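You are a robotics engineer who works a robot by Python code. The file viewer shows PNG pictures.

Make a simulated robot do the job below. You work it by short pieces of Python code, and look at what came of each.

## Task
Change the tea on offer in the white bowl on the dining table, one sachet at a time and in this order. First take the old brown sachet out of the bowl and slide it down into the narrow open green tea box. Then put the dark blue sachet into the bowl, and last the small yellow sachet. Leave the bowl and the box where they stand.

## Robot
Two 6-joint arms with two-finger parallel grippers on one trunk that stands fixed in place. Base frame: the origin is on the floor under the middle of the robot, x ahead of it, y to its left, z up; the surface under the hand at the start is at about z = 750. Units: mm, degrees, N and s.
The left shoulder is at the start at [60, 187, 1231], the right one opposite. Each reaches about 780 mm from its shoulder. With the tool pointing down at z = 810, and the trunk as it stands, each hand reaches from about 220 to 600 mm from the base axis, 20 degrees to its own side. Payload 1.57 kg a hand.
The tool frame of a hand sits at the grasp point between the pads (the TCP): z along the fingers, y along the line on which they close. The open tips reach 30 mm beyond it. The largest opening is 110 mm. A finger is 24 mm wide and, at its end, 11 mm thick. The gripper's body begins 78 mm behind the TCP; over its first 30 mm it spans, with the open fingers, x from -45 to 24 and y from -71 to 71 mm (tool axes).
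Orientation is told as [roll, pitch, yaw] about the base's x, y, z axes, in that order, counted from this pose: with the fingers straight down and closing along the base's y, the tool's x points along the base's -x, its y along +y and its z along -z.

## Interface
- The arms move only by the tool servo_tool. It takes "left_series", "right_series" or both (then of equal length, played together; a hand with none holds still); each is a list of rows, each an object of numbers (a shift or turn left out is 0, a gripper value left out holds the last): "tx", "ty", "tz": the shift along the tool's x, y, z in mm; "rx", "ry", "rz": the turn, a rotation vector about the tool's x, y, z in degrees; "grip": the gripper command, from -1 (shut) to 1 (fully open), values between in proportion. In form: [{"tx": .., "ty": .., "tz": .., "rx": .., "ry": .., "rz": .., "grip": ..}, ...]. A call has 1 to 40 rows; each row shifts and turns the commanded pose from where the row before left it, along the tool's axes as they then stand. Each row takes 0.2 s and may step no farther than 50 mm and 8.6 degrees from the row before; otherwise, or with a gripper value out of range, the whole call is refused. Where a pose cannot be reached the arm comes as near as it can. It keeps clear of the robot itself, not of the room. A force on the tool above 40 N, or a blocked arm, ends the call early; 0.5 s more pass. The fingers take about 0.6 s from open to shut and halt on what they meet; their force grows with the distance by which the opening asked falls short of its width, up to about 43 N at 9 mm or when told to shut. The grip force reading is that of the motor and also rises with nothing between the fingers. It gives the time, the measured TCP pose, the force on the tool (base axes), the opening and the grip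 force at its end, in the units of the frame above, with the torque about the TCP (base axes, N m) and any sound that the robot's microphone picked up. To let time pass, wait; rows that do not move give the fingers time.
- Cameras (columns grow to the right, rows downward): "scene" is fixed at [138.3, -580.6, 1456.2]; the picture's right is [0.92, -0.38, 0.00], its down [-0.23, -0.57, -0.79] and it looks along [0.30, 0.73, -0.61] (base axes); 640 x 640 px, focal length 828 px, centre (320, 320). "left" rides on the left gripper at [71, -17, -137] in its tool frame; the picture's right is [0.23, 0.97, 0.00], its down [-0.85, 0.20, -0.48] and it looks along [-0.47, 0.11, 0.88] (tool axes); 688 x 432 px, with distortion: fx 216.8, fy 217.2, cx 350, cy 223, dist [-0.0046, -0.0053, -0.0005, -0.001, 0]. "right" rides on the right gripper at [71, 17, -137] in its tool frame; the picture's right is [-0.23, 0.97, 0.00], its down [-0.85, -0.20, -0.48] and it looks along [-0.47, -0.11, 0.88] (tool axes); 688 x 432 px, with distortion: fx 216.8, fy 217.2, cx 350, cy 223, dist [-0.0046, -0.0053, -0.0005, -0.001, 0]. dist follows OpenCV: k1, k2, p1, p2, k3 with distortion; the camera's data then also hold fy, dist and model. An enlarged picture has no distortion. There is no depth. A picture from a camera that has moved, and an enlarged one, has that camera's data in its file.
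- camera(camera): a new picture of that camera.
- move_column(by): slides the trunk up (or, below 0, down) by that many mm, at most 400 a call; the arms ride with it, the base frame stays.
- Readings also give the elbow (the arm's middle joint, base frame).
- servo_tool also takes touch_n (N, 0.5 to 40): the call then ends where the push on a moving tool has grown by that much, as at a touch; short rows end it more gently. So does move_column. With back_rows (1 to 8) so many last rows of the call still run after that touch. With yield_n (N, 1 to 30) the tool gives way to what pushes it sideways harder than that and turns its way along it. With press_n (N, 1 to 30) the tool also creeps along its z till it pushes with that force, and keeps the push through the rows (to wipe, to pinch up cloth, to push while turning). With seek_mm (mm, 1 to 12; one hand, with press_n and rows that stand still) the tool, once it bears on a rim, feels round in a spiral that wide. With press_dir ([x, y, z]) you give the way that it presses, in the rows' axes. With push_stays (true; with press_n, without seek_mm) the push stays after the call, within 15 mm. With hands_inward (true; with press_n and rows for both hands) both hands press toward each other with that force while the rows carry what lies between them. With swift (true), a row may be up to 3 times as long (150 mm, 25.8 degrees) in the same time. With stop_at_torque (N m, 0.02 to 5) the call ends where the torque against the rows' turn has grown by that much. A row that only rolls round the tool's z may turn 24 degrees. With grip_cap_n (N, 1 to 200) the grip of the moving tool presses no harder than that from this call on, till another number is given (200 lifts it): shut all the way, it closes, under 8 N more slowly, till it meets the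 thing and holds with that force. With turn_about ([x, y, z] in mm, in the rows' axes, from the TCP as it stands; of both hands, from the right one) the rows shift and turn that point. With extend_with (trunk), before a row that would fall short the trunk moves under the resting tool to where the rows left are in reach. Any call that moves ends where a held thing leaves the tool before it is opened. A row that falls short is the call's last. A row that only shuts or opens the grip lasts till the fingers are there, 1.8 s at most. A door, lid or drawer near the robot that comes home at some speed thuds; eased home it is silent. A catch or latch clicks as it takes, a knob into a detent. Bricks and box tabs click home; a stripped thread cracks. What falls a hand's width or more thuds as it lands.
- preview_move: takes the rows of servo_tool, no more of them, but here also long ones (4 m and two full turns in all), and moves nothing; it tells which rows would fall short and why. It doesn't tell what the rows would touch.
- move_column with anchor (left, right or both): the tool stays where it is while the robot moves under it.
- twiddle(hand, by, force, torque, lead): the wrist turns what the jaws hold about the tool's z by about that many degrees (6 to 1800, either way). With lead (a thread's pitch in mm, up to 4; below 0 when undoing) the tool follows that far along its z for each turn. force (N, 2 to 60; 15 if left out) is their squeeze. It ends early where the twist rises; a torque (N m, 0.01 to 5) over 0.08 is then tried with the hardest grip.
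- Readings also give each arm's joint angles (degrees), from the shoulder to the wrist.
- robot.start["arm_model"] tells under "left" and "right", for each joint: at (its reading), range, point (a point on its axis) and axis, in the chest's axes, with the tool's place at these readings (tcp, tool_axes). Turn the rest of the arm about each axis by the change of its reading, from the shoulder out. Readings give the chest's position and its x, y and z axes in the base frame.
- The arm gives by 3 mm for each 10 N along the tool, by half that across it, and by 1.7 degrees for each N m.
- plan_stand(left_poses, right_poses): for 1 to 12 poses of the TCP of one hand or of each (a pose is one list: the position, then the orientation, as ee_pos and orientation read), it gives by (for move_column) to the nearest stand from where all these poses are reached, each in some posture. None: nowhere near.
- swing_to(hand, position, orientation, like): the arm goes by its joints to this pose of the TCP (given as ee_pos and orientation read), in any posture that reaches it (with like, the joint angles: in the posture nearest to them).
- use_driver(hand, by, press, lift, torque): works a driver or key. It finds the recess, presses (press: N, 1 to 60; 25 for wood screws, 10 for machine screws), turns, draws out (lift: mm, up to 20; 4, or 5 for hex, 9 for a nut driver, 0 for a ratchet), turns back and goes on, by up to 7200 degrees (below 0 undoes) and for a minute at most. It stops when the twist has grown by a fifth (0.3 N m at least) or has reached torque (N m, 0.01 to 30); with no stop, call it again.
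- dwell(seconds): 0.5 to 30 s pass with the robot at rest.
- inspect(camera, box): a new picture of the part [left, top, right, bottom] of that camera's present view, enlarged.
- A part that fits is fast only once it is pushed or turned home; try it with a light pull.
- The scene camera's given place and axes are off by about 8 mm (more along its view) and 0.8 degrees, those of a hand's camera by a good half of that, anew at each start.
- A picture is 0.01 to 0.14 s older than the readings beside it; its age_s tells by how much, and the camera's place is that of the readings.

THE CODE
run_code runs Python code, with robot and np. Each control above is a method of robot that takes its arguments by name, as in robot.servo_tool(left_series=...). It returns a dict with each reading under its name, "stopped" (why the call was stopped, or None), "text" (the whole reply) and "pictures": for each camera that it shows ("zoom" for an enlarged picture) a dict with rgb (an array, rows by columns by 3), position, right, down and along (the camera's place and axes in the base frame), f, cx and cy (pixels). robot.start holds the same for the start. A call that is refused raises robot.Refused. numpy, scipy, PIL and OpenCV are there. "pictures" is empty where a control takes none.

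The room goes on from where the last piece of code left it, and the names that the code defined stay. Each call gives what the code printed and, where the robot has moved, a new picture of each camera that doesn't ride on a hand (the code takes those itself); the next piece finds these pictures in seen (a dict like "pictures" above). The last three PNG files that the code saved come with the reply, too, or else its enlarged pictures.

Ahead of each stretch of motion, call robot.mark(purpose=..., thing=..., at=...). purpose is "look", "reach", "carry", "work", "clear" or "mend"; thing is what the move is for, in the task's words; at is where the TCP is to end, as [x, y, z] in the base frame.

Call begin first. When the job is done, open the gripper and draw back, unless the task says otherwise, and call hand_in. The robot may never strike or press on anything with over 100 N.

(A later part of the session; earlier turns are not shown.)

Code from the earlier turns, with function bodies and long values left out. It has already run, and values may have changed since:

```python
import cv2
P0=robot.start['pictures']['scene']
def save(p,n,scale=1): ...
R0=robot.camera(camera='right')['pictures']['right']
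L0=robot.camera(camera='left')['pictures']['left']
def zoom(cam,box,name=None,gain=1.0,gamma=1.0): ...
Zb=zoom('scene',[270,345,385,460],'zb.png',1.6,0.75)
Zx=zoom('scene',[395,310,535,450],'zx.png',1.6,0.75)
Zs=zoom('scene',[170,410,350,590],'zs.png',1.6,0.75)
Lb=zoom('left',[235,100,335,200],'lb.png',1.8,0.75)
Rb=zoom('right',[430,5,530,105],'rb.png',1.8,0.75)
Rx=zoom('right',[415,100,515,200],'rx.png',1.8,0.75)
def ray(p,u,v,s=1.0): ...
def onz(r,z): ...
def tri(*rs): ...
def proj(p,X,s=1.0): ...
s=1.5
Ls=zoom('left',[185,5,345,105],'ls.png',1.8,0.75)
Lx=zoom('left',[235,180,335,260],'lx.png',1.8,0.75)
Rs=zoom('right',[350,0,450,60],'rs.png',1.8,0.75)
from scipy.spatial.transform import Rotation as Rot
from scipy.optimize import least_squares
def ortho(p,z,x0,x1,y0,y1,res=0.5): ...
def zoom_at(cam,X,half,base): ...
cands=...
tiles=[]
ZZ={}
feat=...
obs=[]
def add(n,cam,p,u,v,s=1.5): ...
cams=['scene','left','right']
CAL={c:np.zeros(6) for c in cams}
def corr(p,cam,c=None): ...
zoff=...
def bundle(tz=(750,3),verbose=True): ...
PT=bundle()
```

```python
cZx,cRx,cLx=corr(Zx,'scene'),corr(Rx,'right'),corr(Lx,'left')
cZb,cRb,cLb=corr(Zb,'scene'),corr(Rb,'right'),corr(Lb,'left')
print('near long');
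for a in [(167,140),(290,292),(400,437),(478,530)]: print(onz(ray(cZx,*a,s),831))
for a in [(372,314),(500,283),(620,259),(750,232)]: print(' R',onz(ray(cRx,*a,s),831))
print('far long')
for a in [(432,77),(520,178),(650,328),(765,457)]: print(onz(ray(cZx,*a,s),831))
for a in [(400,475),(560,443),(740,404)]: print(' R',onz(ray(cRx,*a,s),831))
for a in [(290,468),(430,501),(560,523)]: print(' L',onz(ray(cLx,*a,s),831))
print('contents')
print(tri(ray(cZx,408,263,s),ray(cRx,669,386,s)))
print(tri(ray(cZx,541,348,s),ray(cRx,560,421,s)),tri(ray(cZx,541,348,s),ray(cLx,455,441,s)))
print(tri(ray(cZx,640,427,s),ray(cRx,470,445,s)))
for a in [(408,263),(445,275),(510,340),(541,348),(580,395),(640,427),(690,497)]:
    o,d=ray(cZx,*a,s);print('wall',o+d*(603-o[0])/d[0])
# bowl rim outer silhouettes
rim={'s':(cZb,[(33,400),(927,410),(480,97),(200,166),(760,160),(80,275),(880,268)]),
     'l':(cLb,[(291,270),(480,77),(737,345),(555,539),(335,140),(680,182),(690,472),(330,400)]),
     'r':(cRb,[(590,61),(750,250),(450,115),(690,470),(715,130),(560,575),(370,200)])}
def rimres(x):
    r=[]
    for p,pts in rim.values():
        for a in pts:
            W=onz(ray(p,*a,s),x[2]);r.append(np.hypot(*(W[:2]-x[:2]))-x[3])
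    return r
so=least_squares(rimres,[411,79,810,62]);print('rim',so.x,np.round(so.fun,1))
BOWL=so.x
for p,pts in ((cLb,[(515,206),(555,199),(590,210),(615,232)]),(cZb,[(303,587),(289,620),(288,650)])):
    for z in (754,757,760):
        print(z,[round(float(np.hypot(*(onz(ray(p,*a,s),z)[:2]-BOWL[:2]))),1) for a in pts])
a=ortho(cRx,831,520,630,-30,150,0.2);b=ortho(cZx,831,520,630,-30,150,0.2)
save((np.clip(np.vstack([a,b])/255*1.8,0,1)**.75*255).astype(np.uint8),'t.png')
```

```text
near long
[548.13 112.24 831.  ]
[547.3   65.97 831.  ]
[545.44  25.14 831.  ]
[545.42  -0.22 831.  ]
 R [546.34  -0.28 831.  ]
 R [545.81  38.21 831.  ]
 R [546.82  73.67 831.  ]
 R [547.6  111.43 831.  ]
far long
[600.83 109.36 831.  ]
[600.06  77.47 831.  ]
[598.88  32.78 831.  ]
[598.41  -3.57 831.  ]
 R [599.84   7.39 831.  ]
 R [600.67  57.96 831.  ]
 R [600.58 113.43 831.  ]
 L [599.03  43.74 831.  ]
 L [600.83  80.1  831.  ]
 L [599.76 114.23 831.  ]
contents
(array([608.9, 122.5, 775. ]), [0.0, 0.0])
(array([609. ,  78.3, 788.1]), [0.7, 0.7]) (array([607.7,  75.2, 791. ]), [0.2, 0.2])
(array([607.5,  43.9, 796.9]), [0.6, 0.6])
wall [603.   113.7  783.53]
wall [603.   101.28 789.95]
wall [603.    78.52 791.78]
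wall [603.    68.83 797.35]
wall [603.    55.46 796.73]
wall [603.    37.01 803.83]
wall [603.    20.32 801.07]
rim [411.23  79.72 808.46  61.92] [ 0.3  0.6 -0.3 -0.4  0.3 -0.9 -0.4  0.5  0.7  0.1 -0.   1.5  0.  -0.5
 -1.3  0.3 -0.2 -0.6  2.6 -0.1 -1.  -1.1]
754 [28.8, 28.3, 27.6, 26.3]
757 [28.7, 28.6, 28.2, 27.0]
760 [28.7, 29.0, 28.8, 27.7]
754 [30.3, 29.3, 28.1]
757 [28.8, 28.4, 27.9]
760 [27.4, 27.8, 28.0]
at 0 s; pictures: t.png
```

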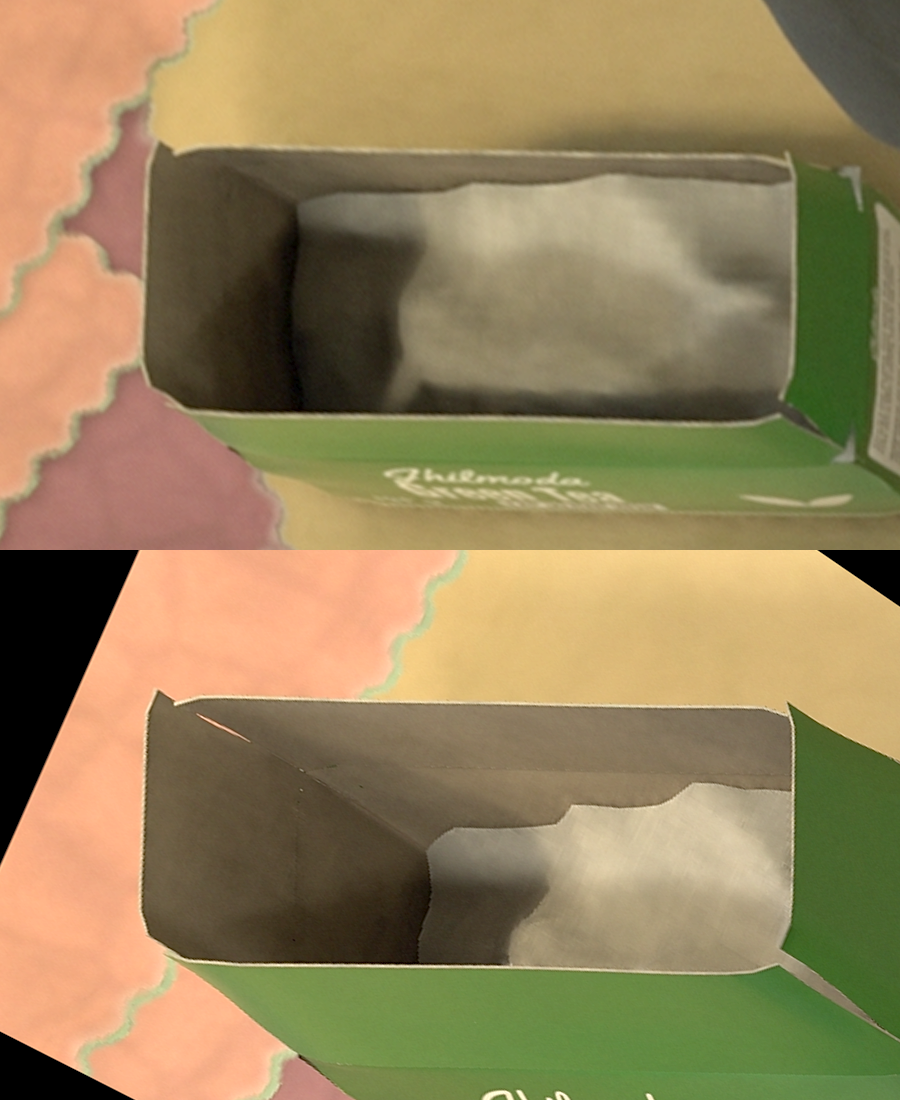

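```python
F1=zoom('left',[170,160,300,260],'f1.png',2.5,0.7)
F2=zoom('left',[395,195,525,310],'f2.png',2.5,0.7)
# plane sweep for contents
from scipy.ndimage import gaussian_filter as gf
def og(p,z): return np.log(ortho(p,z,535,615,-15,130,0.5).astype(float).mean(2)+5)
zs=np.arange(760,820,1.0);cost=[]
for z in zs:
    a,b=gf(og(cRx,z),1.5),gf(og(cZx,z),1.5)
    sg=8
    ma,mb=gf(a,sg),gf(b,sg)
    cost.append((gf(a*b,sg)-ma*mb)/np.sqrt((gf(a*a,sg)-ma**2+1e-5)*(gf(b*b,sg)-mb**2+1e-5)))
cost=np.array(cost);H=zs[cost.argmax(0)];Q=cost.max(0)
print('y   ',list(range(120,-10,-10)))
for x in range(605,540,-10):
    print(x,[f"{H[int((615-x)*2),int((130-y)*2)]:.0f}" if Q[int((615-x)*2),int((130-y)*2)]>0.93 else ' - ' for y in range(120,-10,-10)])
save((np.clip(np.vstack([ortho(p,793,530,620,-20,135,0.25) for p in (cRx,cZx,cLx)])/255*2,0,1)**.75*255).astype(np.uint8),'t.png')
```

```text
y    [120, 110, 100, 90, 80, 70, 60, 50, 40, 30, 20, 10, 0]
605 ['776', '780', '783', '784', ' - ', '791', '792', ' - ', '798', ' - ', ' - ', ' - ', ' - ']
595 [' - ', '778', '781', '782', '784', '787', '786', '785', ' - ', ' - ', ' - ', ' - ', ' - ']
585 [' - ', ' - ', ' - ', '785', ' - ', '789', ' - ', '788', '794', ' - ', ' - ', ' - ', ' - ']
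575 [' - ', ' - ', ' - ', ' - ', ' - ', ' - ', ' - ', ' - ', ' - ', ' - ', ' - ', ' - ', ' - ']
565 [' - ', ' - ', ' - ', ' - ', ' - ', ' - ', ' - ', ' - ', ' - ', ' - ', ' - ', ' - ', ' - ']
555 [' - ', ' - ', ' - ', ' - ', ' - ', ' - ', ' - ', ' - ', ' - ', ' - ', ' - ', ' - ', ' - ']
545 ['763', ' - ', ' - ', ' - ', ' - ', ' - ', ' - ', ' - ', ' - ', ' - ', ' - ', ' - ', ' - ']
at 0 s; pictures: f1.png, f2.png, t.png
```

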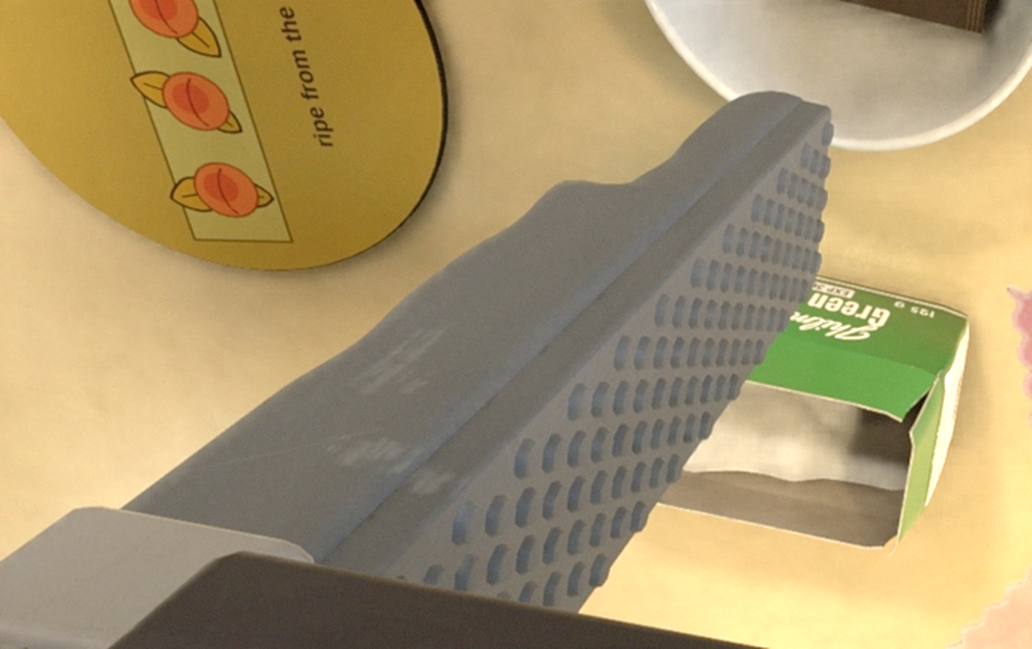

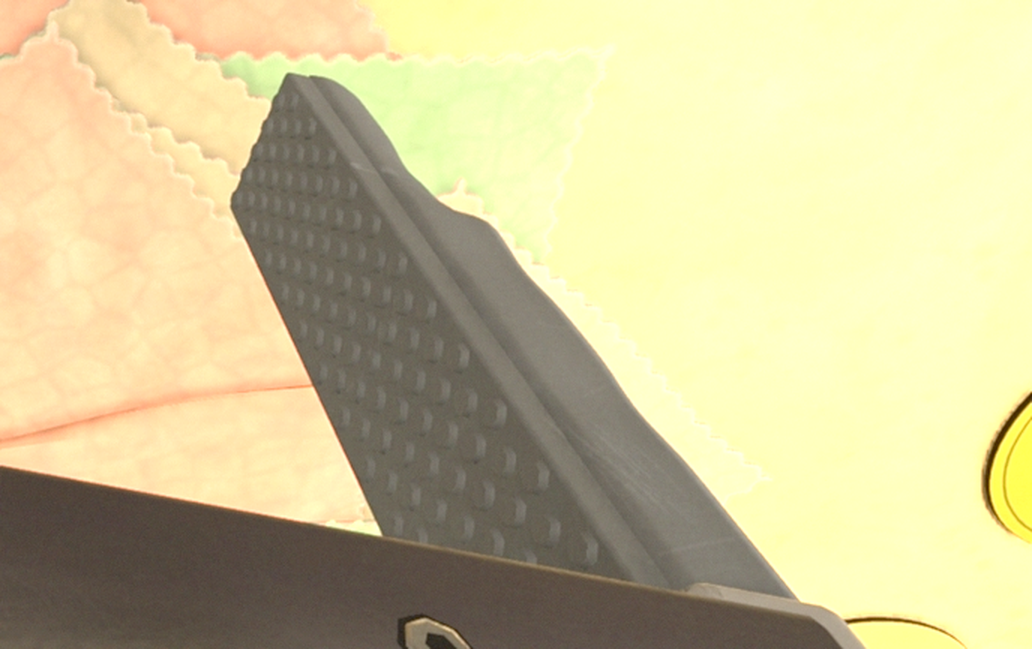

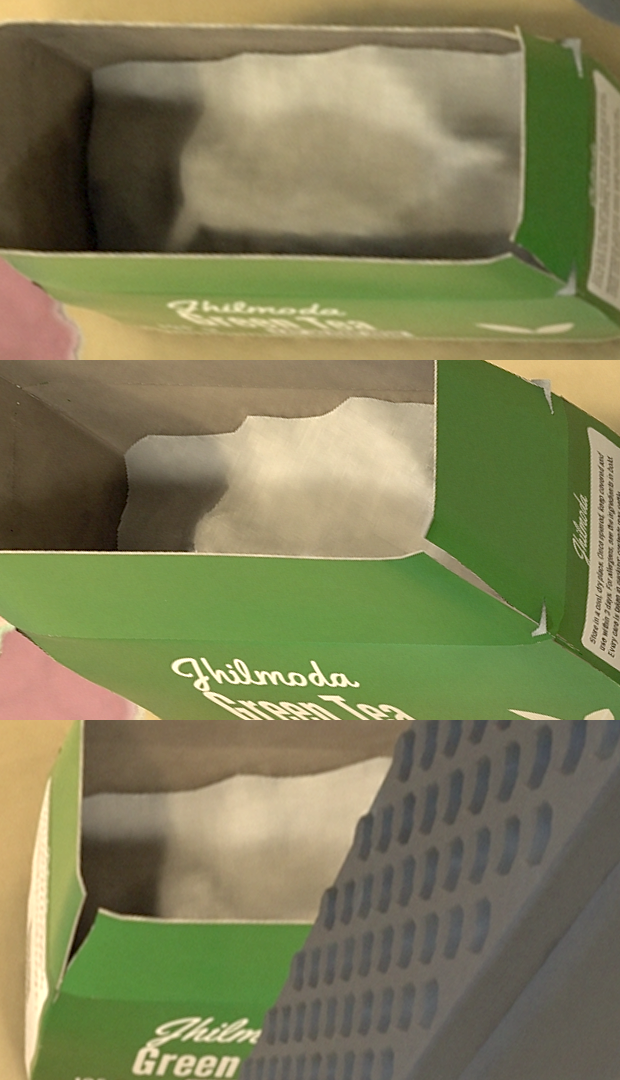

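```python
R00=np.diag([-1.,1,-1])
def Rof(o): return Rot.from_euler('xyz',o,degrees=True).as_matrix()@R00
def oof(R): return Rot.from_matrix(R@R00.T).as_euler('xyz',degrees=True)
st=robot.start
pL,RL=np.array(st['left_ee_pos']),Rof(st['left_orientation'])
def totool(r,p=pL,R=RL): return R.T@(r[0]-p),R.T@r[1]
def onax(r,i,v): o,d=r;return o+d*(v-o[i])/d[i]
for nm,cf in(('raw',lambda p:p),('cal',lambda p:corr(p,'left'))):
    print(nm)
    for a in [(830,108),(820,270),(380,575),(580,610)]: print(' -y pad',onax(totool(ray(cf(F1),*a,s)),1,-55.5))
    for a in [(288,73),(231,208),(635,580),(384,536)]: print(' +y pad',onax(totool(ray(cf(F2),*a,s)),1,55.5))
    for a in [(830,108),(760,92),(725,105),(675,155),(632,183),(558,182),(450,262),(340,355),(122,508)]: print(' -y back',onax(totool(ray(cf(F1),*a,s)),0,11))
def Rz(a): return Rot.from_euler('z',a,degrees=True).as_matrix()
def Ry(a): return Rot.from_euler('y',a,degrees=True).as_matrix()
def Rx_(a): return Rot.from_euler('x',a,degrees=True).as_matrix()
def RR(yaw,pitch=0): return Rz(yaw)@Ry(pitch)@R00   # pitch>0: fingers lean toward the camera side
print(RR(90,25),RR(0,-35))
for nm,tip,R in [('brown',[411,79,775],RR(90,25)),('box',[573,78,815],RR(0,-30)),('boxhi',[573,78,875],RR(0,-45)),('blue',[273,-57,751],RR(90)),('blue-',[273,-57,751],RR(-90)),('bowl',[411,79,775],RR(90)),('yellow',[294,107,751],RR(117))]:
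    p=np.array(tip)-30*R[:,2]
    print(nm,robot.plan_stand(left_poses=[list(p)+list(oof(R))])['text'])
```

```text
raw
 -y pad [ 12.95 -55.5   29.23]
 -y pad [ -9.44 -55.5   31.49]
 -y pad [ 13.96 -55.5  -67.44]
 -y pad [ -9.59 -55.5  -40.15]
 +y pad [13.93 55.5  24.8 ]
 +y pad [-9.15 55.5  24.52]
 +y pad [ 14.21  55.5  -68.43]
 +y pad [ -9.29  55.5  -41.82]
 -y back [ 11.   -56.79  34.61]
 -y back [ 11.   -65.33  34.75]
 -y back [ 11.   -67.23  27.78]
 -y back [ 11.   -66.53   9.9 ]
 -y back [ 11.   -67.39   0.52]
 -y back [ 11.   -73.16  -2.93]
 -y back [ 11.   -73.38 -23.3 ]
 -y back [ 11.   -72.68 -40.8 ]
 -y back [ 11.  -73.6 -62.2]
cal
 -y pad [ 10.32 -55.5   30.7 ]
 -y pad [-12.04 -55.5   33.2 ]
 -y pad [  9.89 -55.5  -64.3 ]
 -y pad [-13.57 -55.5  -36.9 ]
 +y pad [11.19 55.5  28.19]
 +y pad [-11.87  55.5   27.86]
 +y pad [ 11.68  55.5  -65.91]
 +y pad [-11.7   55.5  -39.23]
 -y back [ 11.   -55.03  28.8 ]
 -y back [ 11.   -63.15  28.81]
 -y back [ 11.   -64.88  22.08]
 -y back [ 11.   -64.04   4.92]
 -y back [ 11.   -64.75  -4.09]
 -y back [ 11.   -70.19  -7.46]
 -y back [ 11.   -70.17 -26.95]
 -y back [ 11.   -69.33 -43.64]
 -y back [ 11.   -69.97 -64.01]
[[-0.   -1.   -0.  ]
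 [-0.91  0.   -0.42]
 [ 0.42  0.   -0.91]] [[-0.82  0.    0.57]
 [ 0.    1.    0.  ]
 [-0.57  0.   -0.82]]
brown by: 0.0
box by: 0.0
boxhi by: 0.0
blue by: 0.0
blue- by: 0.0
bowl by: 0.0
yellow by: 0.0
at 0 s; pictures: scene
```

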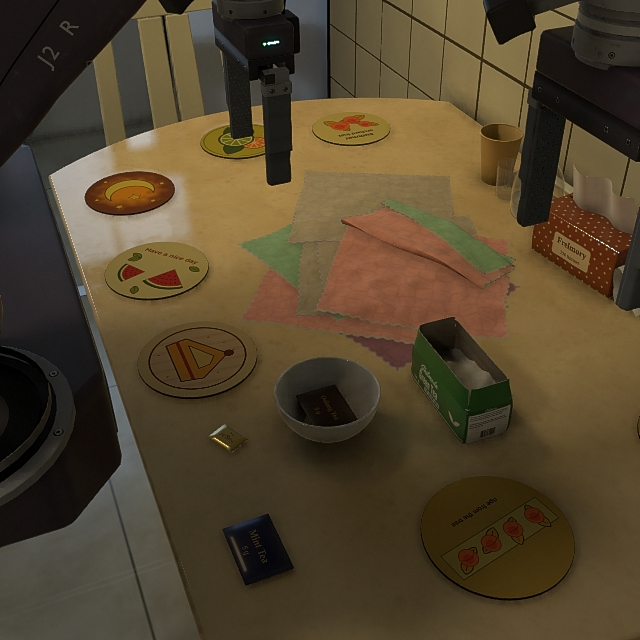

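```python
# bowl outer profile from the scene silhouette: max radius at each z that stays inside the silhouette
sil=[(45,495),(70,560),(110,627),(170,697),(250,757),(330,793),(400,809),(480,816),(570,809),(650,783),(730,735),(800,672),(860,595),(900,515)]
for z in range(754,810,4):
    d=[np.hypot(*(onz(ray(cZb,*a,s),z)[:2]-BOWL[:2])) for a in sil];print(z,round(min(d),1),int(np.argmin(d)))
from scipy.interpolate import CubicSpline, PchipInterpolator
from scipy.spatial.transform import Slerp
STATE={'r':robot.start}
def cur():
    r=STATE['r'];return np.array(r['left_ee_pos'],float),Rof(r['left_orientation'])
def g_of(w): return float(np.clip(2*w/110-1,-1,1))
def rows_from(poses,grips=None,start=None):
    p,R=start or cur();rows=[]
    for i,(q,Q) in enumerate(poses):
        t=R.T@(q-p);r=np.degrees(Rot.from_matrix(R.T@Q).as_rotvec())
        row=dict(zip(('tx','ty','tz','rx','ry','rz'),map(float,np.r_[t,r])))
        if grips is not None and grips[i] is not None: row['grip']=g_of(grips[i])
        rows.append(row);p,R=q,Q
    return rows
def bez(P,u):
    P=[np.array(p,float) for p in P]
    while len(P)>1: P=[a*(1-u)+b*u for a,b in zip(P[:-1],P[1:])]
    return P[0]
def sm(u): u=np.clip(u,0,1);return u*u*(3-2*u)
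def curve(ctrl,R1,n,r0=0,r1=1,start=None):
    p,R=start or cur();sl=Slerp([0,1],Rot.from_matrix([R,R1]))
    return [(bez([p]+list(ctrl),sm(i/n)),sl(sm((i/n-r0)/(r1-r0))).as_matrix()) for i in range(1,n+1)]
def lim(rows): return max(np.linalg.norm([r['tx'],r['ty'],r['tz']]) for r in rows),max(np.linalg.norm([r['rx'],r['ry'],r['rz']]) for r in rows)
def run(rows,**k):
    r=robot.servo_tool(left_series=rows,**k);STATE['r']=r
    print('\n'.join(l for l in r['text'].split('\n') if not l.startswith(('right_','chest axes','trunk'))));return r
Rg=RR(90,25)
low=np.array([411.1,79.4+6,771.5])   # lowest corner of the finger tips
pg=low-Rg@np.array([-11.5,0,30])
ph=pg+[0,0,55]
print(pg,ph)
ps=curve([ph+[0,10,110],ph],Rg,18,0,0.95)
rows=rows_from(ps,[110+(58-110)*sm(i/14) for i in range(1,19)]);print(lim(rows))
print(robot.preview_move(left_series=rows_from(ps+[(pg,Rg),(pg+[0,0,100],Rg),(np.array([560,78,910.]),RR(0,-35)),(np.array([563,78,835.]),RR(0,-18))]))['text'])
```

```text
754 30.9 7
758 34.8 7
762 38.8 7
766 42.7 7
770 46.5 6
774 49.3 10
778 52.0 11
782 54.0 11
786 56.2 11
790 57.8 12
794 59.4 12
798 60.5 13
802 61.5 13
806 62.8 13
[411.1   87.66 803.55] [411.1   87.66 858.55]
(np.float64(21.725600639785053), np.float64(8.127236673735808))
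every row is in reach
at 0 s; pictures: scene
```

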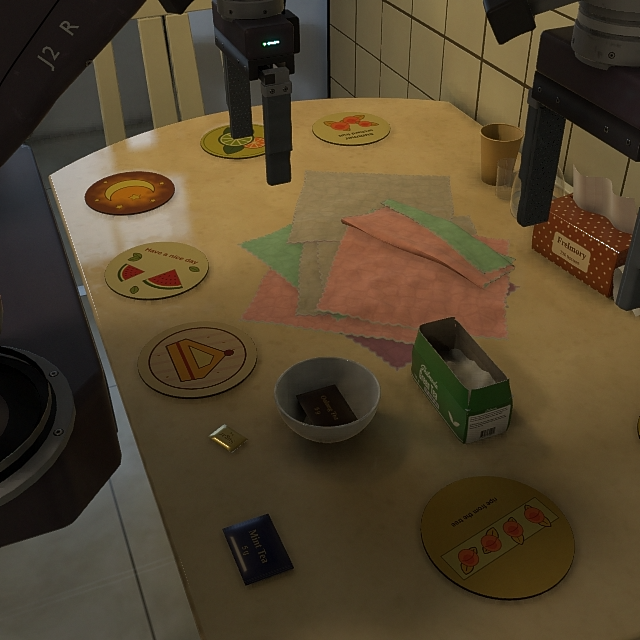

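```python
robot.mark(purpose='reach',thing='old brown sachet',at=[float(v) for v in pg])
r=run(rows)
L1=robot.camera(camera='left')['pictures']['left'];save((np.clip(L1['rgb']/255*1.8,0,1)**.75*255).astype(np.uint8),'l.png',2)
uv=proj(corr(L1,'left'),[PT[f'br{i}'] for i in range(1,5)]);print(uv)
c=uv.mean(0)
L1b=zoom('left',[int(c[0]-110),int(c[1]-65),int(c[0]+110),int(c[1]+73)],'l1b.png',1.8,.75)
print(proj(corr(L1b,'left'),[PT[f'br{i}'] for i in range(1,5)],1.5))
S1=zoom('scene',[250,300,410,460],'s1.png',1.8,.75)
```

```text
t: 4.6
left_ee_pos: [410.4, 87.2, 857.9]
left_orientation: [-0.2, 25.0, 90.0]
left_ft_force: [-0.2, 0.1, 0.1]
left_moment: [0.01, -0.01, -0.03]
left_gripper_width: 58.0
left_grip_force: 0.1
left_joint angles: [0.4, 64.9, 0.0, 105.6, 70.4, 26.6, 21.3]
left_elbow: [331.5, 190.2, 1321.3]
left joints allow a turn about the tool's z of: [190.0, -150.0]
chest position: [1.7, -0.2, 1230.0]
[[360.86 247.24]
 [313.44 237.89]
 [328.41 166.57]
 [376.37 177.91]]
[[594.28 494.4 ]
 [372.28 450.69]
 [442.43 117.49]
 [666.96 170.39]]
at 5 s; pictures: scene, l.png, l1b.png, s1.png
```

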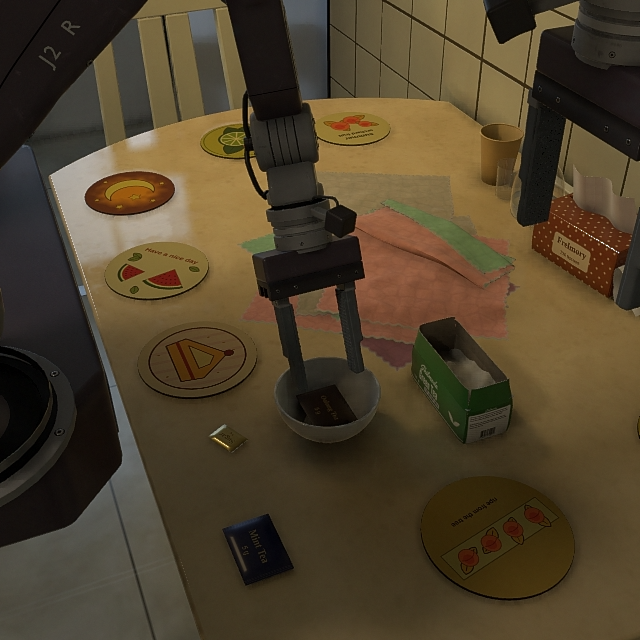

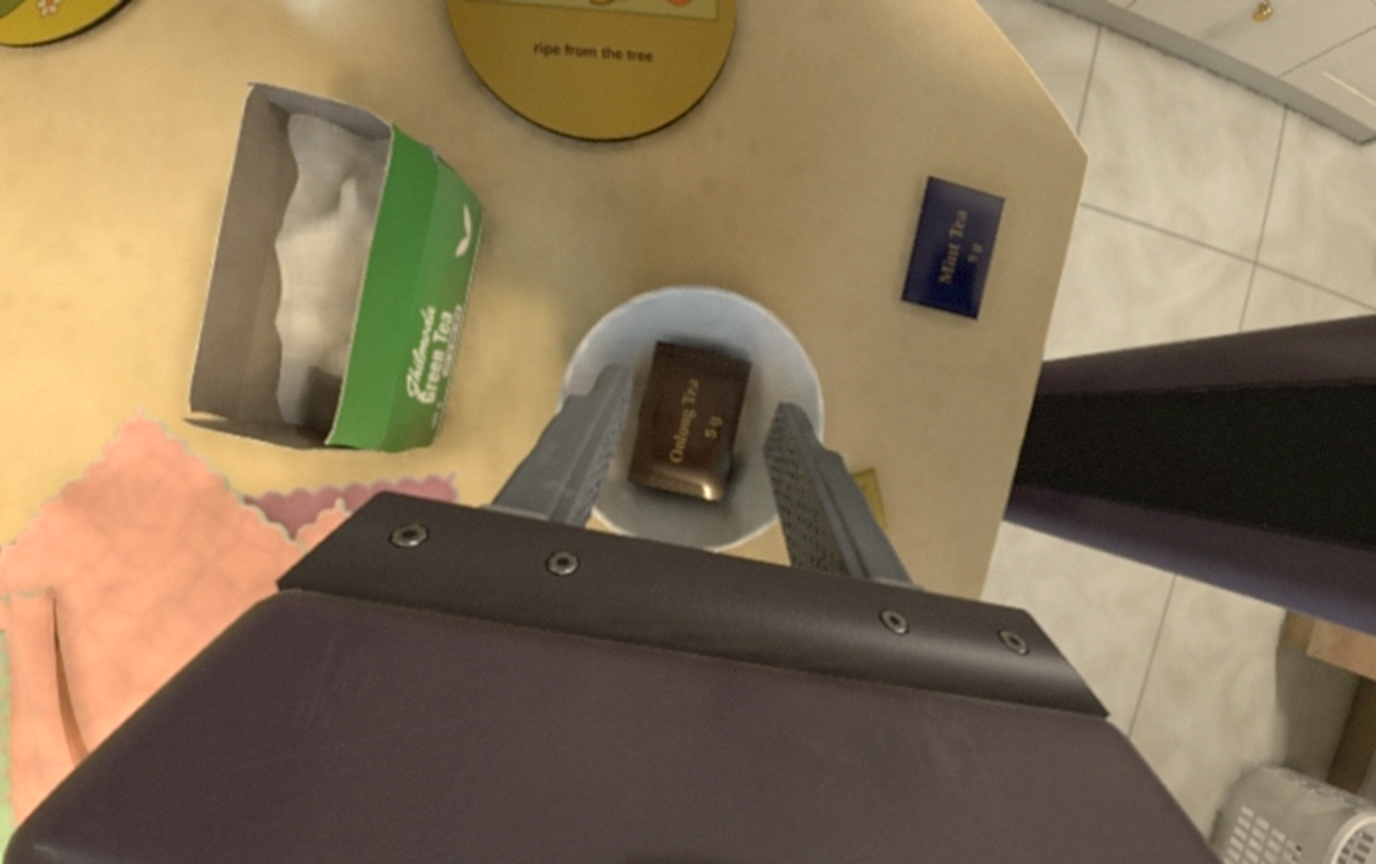

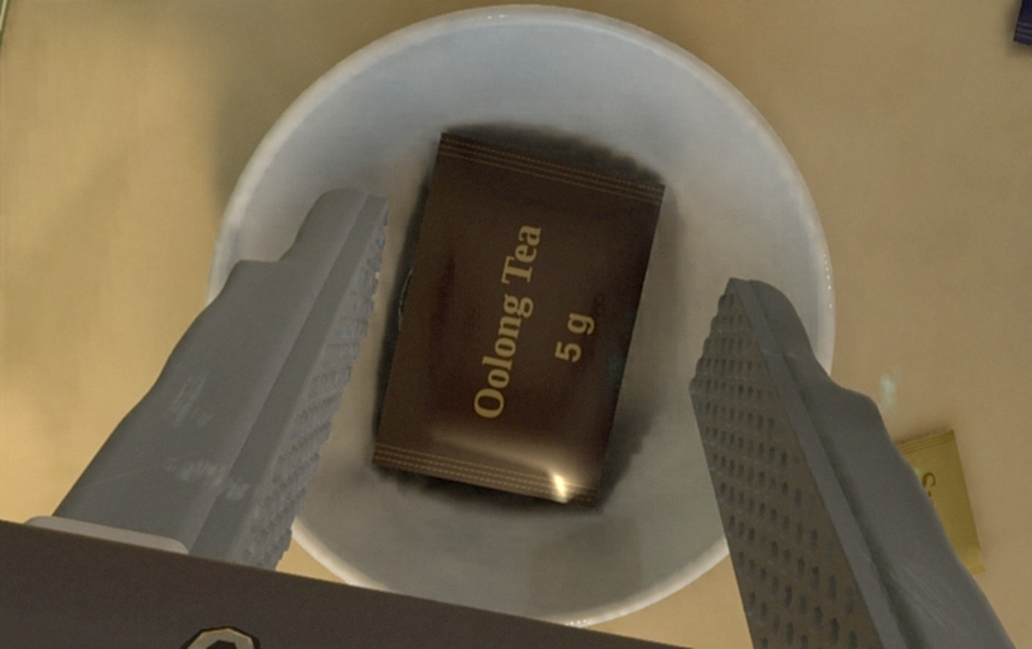

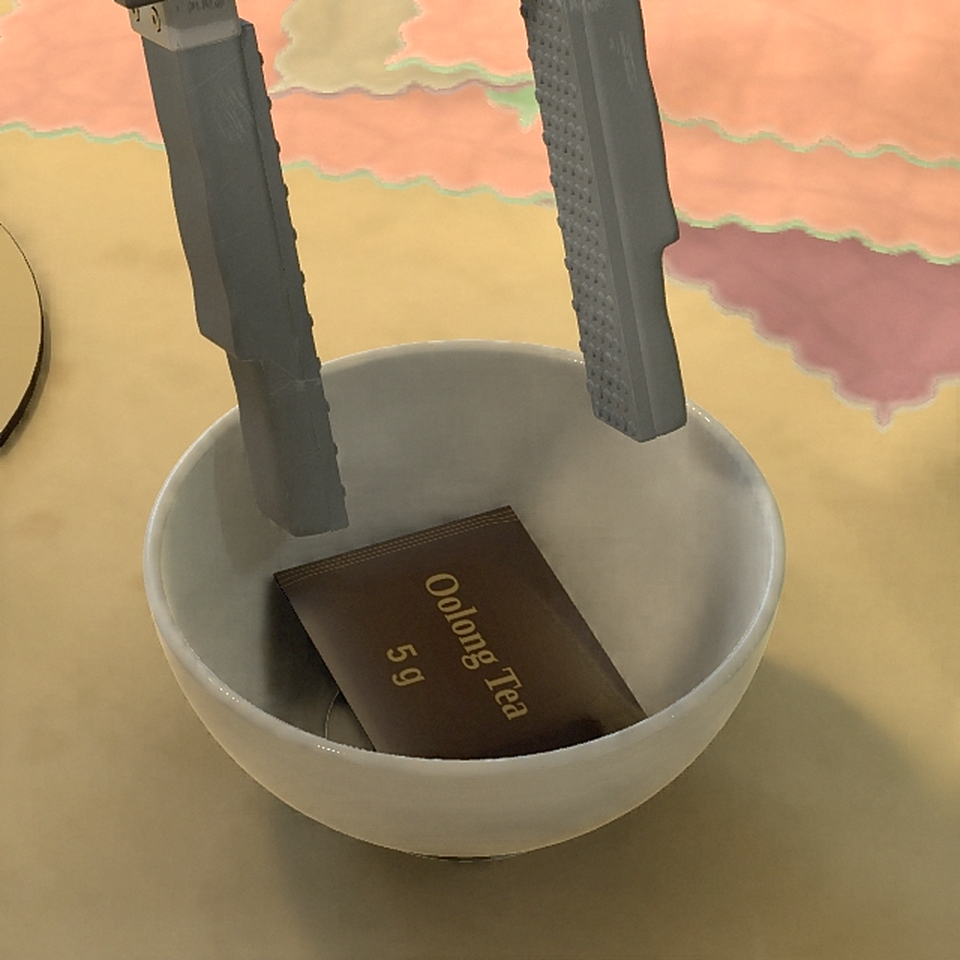

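```python
L1x=zoom('left',[60,30,260,240],'l1x.png',1.8,.75)
L1s=zoom('left',[430,80,530,170],'l1s.png',1.8,.75)
for n in PT:
    if n.startswith('x_'): print(n,proj(corr(L1x,'left'),PT[n],1.5))
    if n.startswith('bl'): print(n,proj(corr(L1s,'left'),PT[n],1.5))
p,R=cur()
print(proj(corr(S1,'scene'),[p+R@np.array(v) for v in [(11.5,29.5,30),(11.5,-29.5,30),(-11.5,-29.5,30)]],1.5))
print(proj(corr(L1b,'left'),[p+R@np.array(v) for v in [(11.5,29.5,30),(11.5,-29.5,30),(-11.5,29.5,30)]],1.5))
```

```text
bl1 [[581.   557.83]]
bl2 [[302.9  488.44]]
bl3 [[407.39  36.51]]
bl4 [[685.84 117.32]]
x_base_lo [[778.44 240.11]]
x_end_hi_far [[321.45 546.73]]
x_end_hi_near [[528.1  591.05]]
x_end_lo_far [[413.33  36.07]]
x_end_lo_near [[624.17  97.93]]
x_near_long_hi [[545.07 580.15]]
x_near_long_lo [[637.54 101.14]]
[[347.32 530.8 ]
 [634.43 446.44]
 [588.9  419.65]]
[[729.95 259.18]
 [392.27 182.79]
 [690.59 373.63]]
at 5 s; pictures: l1x.png, l1s.png
```

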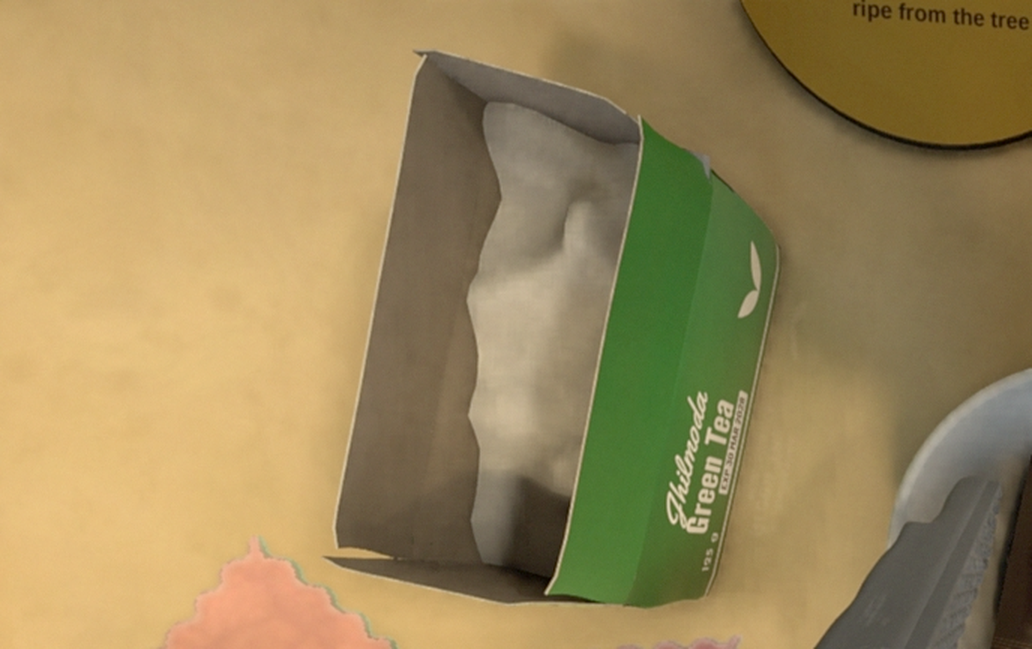

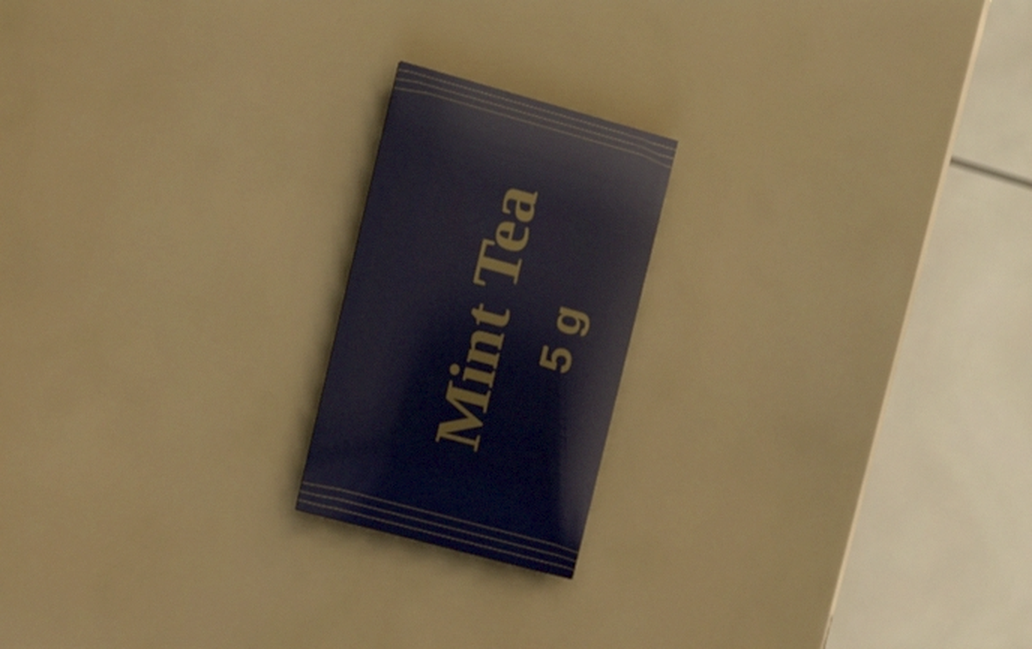

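```python
for n,a in [('br1',(596,507)),('br2',(372,462)),('br3',(442,132)),('br4',(665,185))]: add(n,'left',L1b,*a)
for n,a in [('bl1',(573,579)),('bl2',(295,510)),('bl3',(399,61)),('bl4',(677,141))]: add(n,'left',L1s,*a)
for n,a in [('x_end_hi_far',(322,558)),('x_end_lo_far',(414,51)),('x_near_long_hi',(547,593)),('x_near_long_lo',(639,115))]: add(n,'left',L1x,*a)
add('purple','left',L1x,738,637);add('pinkcorner','left',L1x,254,536)
add('x_c1','left',L1x,467,301);add('x_c1','scene',Zx,640,427)
add('x_c2','left',L1x,468,415);add('x_c2','scene',Zx,541,348)
add('x_c3','left',L1x,484,562);add('x_c3','scene',Zx,408,263);add('x_c3','right',Rx,669,386)
add('f1','left',L1b,731,278);add('f1','scene',S1,348,526)
add('f2','left',L1b,388,198);add('f2','scene',S1,641,442)
KNOWN={'f1':p+R@np.array((11.5,29.7,30)),'f2':p+R@np.array((11.5,-29.7,30))}
def bundle(tz=(750,3),verbose=True):
    names=sorted({o[0] for o in obs})
    X0=np.array([tri(*[ray(corr(o[2],o[1]),o[3],o[4]) for o in obs if o[0]==n])[0] for n in names])
    def res(x):
        C={c:x[6*i:6*i+6] for i,c in enumerate(cams)};T=x[18];X=x[19:].reshape(-1,3);r=[]
        for n,cam,p,u,v in obs:
            q=corr(p,cam,C[cam]);Xn=X[names.index(n)]
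            e=(proj(q,Xn)[0]-[u,v])/p['f']*((Xn-q['position'])@q['along'])
            r+=list(e/(1.0 if n.startswith('x_') else 0.3))
        r+=list(C['scene']/[5,5,9,.5,.5,.5])+list(C['left']/[2.7,2.7,5,.3,.3,.3])+list(C['right']/[2.7,2.7,5,.3,.3,.3])
        r.append((T-tz[0])/tz[1])
        for n,(o,sg) in zoff.items(): r.append((X[names.index(n),2]-T-o)/sg)
        for n,v in KNOWN.items(): r+=list((X[names.index(n)]-v)/1.0)
        return np.array(r)
    sol=least_squares(res,np.concatenate([CAL[c] for c in cams]+[[750],X0.ravel()]),loss='soft_l1')
    for i,c in enumerate(cams): CAL[c]=sol.x[6*i:6*i+6]
    PT=dict(zip(names,sol.x[19:].reshape(-1,3)))
    if verbose:
        print(CAL,'table',sol.x[18],'cost',sol.cost)
        for n in names: print(n,PT[n],np.round([np.hypot(*sol.fun[2*i:2*i+2]) for i,o in enumerate(obs) if o[0]==n],1))
    return PT
PT=bundle()
print([R.T@(PT[n]-p) for n in KNOWN])
```

```text
{'scene': array([-1.26,  2.7 , -1.21,  0.55, -0.42,  0.58]), 'left': array([-0.01, -0.61,  4.34,  0.23, -0.03, -0.59]), 'right': array([-0.04, -2.08,  2.5 ,  0.24,  0.22, -0.59])} table 749.7559805908571 cost 19.692611041452057
bl1 [247.28 -19.53 752.46] [0.4 0.8 0.6]
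bl2 [298.95 -18.94 751.97] [0.3 0.6 0.2 0.6]
bl3 [299.75 -94.87 752.13] [0.4 0.3 0.2 0.4]
bl4 [248.03 -95.34 752.22] [0.5 1.1 0.5]
br1 [384.13 117.76 777.57] [0.2 1.  0.3 1.4]
br2 [435.86 118.25 777.33] [0.4 1.4 0.4 1.6]
br3 [436.09  42.41 777.55] [0.3 0.1 0.4]
br4 [384.4   42.2  777.56] [0.1 0.1 0.3]
cake [341.41 256.54 753.57] [0.4 0.6 0.5]
f1 [380.29  64.66 835.49] [0.2 0. ]
f2 [440.12  64.58 835.72] [0.2 0.1]
greenL [435.89 514.66 751.69] [0.7 0.3 0.2]
melon [325.26 481.67 753.64] [0.1 0.1]
moon [318.8  734.66 753.11] [0.5 0.3]
pinkL [376.28 322.7  751.37] [0.6 0.7 0.9]
pinkcorner [699.76 135.34 751.6 ] [0.4 0.5 0.7 1.7]
purple [532.35 136.26 751.36] [0.1 0.8 0.5 2.4]
straw [ 497.4  -146.62  753.74] [0.3 0.2 0.5]
x_base_lo [545.2   -9.27 750.15] [0.1 0.1]
x_c1 [605.95  44.39 797.16] [0.1 0.1]
x_c2 [606.18  76.92 790.28] [0. 0.]
x_c3 [606.94 123.78 774.8 ] [0.4 0.1 0.4]
x_end_hi_far [600.28 120.77 830.23] [0.5 0.7 0.2 0.4]
x_end_hi_near [551.52 121.76 830.16] [0.1 0.2 0.1]
x_end_lo_far [598.75  -5.25 829.62] [0.3 0.2 0.1]
x_end_lo_near [549.85  -4.48 829.99] [0. 0.]
x_near_long_hi [548.13 118.12 829.91] [0.3 0.1 0.1 0.1]
x_near_long_lo [546.31  -4.43 830.41] [0.4 0.4 0.1]
y1 [296.22 130.72 751.98] [0.1 0.1]
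y2 [314.25  95.95 751.08] [0.4 0.4]
y3 [289.68  82.89 751.22] [0.5 0.4]
y4 [271.67 117.75 751.79] [0.4 0.3]
[array([10.96, 30.21, 29.73]), array([ 11.13, -29.62,  29.77])]
at 5 s; pictures: none, as the robot has not moved
```

```python
Rg=RR(90.3,25)
low=np.array([410.1,80.1+6,770.5]);pg=low-Rg@np.array([-11.5,0,30])
robot.mark(purpose='reach',thing='old brown sachet',at=[float(v) for v in pg])
p,R=cur()
ps=[(p+(pg-p)*np.array([min(1,2*u),min(1,2*u),u]),Rg) for u in np.linspace(0,1,13)[1:]]
r=run(rows_from(ps),touch_n=2.5)
print(pg)
L2b=zoom('left',[235,130,455,268],'l1b.png',1.8,.75)
S2=zoom('scene',[250,310,410,470],'s1.png',1.8,.75)
print(proj(corr(L2b,'left'),[PT[f'br{i}'] for i in range(1,5)],1.5))
```

```text
t: 7.3
left_ee_pos: [409.4, 90.1, 803.7]
left_orientation: [-0.1, 25.0, 90.1]
left_ft_force: [0.0, -1.1, 1.2]
left_moment: [-0.01, 0.03, 0.05]
left_gripper_width: 58.0
left_grip_force: 0.0
left_joint angles: [0.7, 75.2, 0.0, 98.0, 75.4, 25.9, 15.4]
left_elbow: [346.1, 193.1, 1271.4]
left joints allow a turn about the tool's z of: [190.0, -150.0]
chest position: [1.7, -0.2, 1230.0]
[410.09  88.36 802.55]
[[634.59 611.58]
 [346.75 556.54]
 [438.26 122.76]
 [728.62 193.74]]
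at 7 s; pictures: scene, l1b.png, s1.png
```

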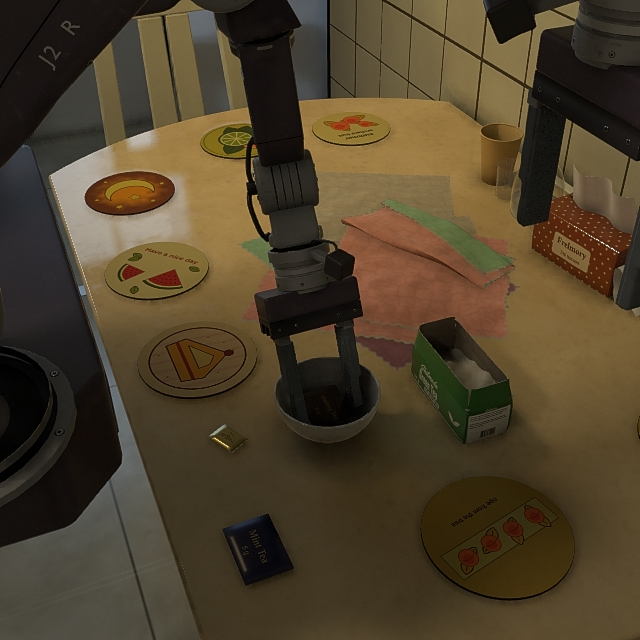

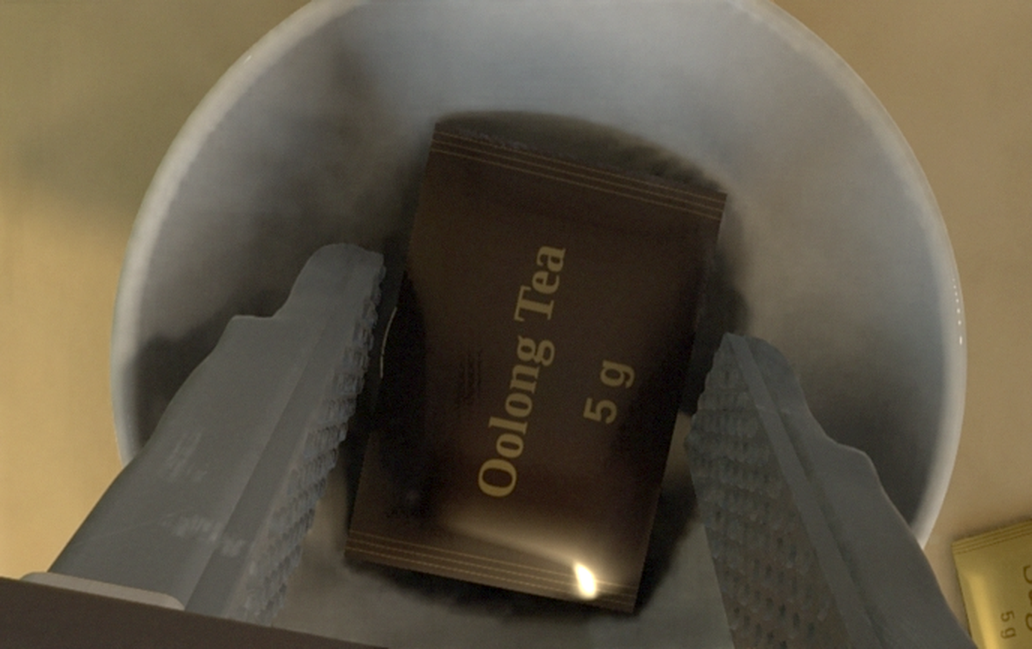

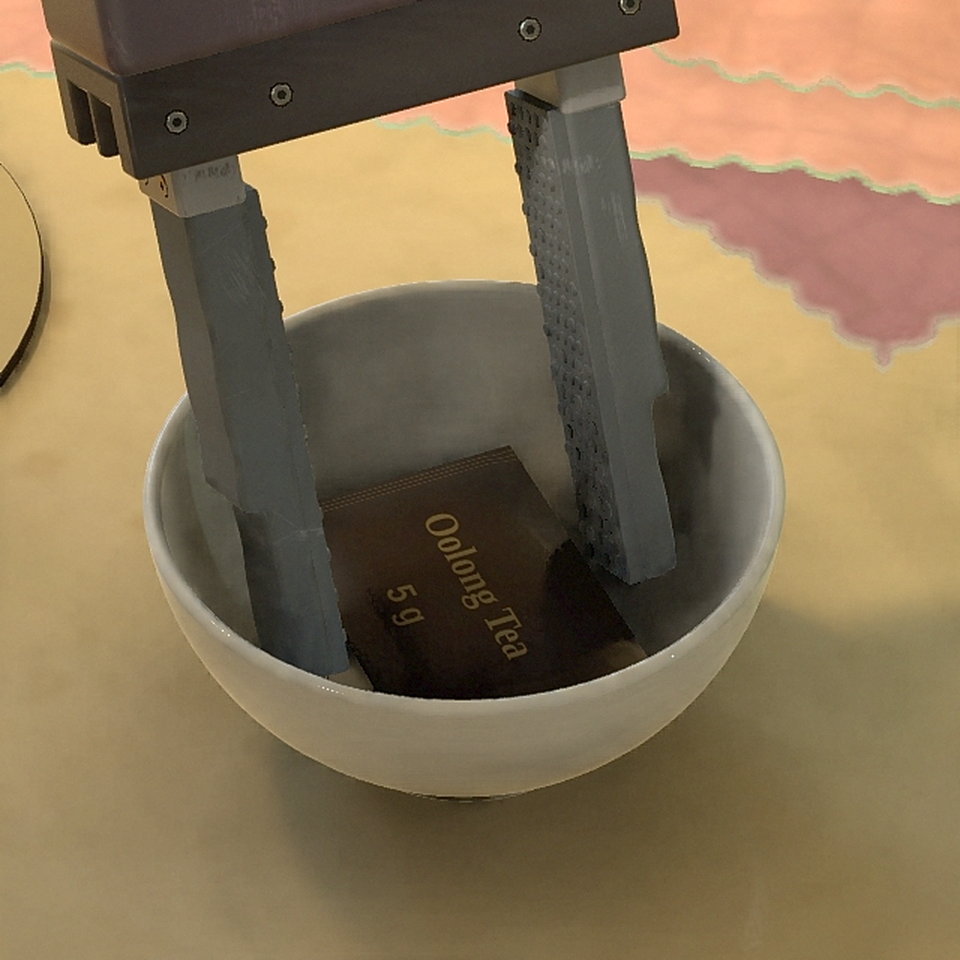

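```python
p,R=cur()
rows=rows_from([(p+[0.3,-1.0,-0.8],R)])+[{'grip':-1}]
r=run(rows,grip_cap_n=8)
L3b=zoom('left',[235,130,455,268],'l1b.png',1.8,.75)
S3=zoom('scene',[250,310,410,470],'s1.png',1.8,.75)
print(proj(corr(L3b,'left'),[PT[f'br{i}'] for i in range(1,5)],1.5))
```

```text
t: 8.4
left_ee_pos: [409.2, 87.7, 803.5]
left_orientation: [0.1, 24.9, 90.2]
left_ft_force: [-0.2, 0.0, 0.8]
left_moment: [0.01, -0.03, 0.03]
left_gripper_width: 50.8
left_grip_force: 9.5
left_joint angles: [0.5, 75.6, 0.0, 97.4, 74.8, 25.9, 16.4]
left_elbow: [344.5, 190.3, 1269.0]
left joints allow a turn about the tool's z of: [190.0, -150.0]
chest position: [1.5, -0.2, 1230.0]
[[636.18 626.51]
 [344.73 571.51]
 [437.33 132.  ]
 [731.57 203.73]]
at 8 s; pictures: scene, l1b.png, s1.png
```

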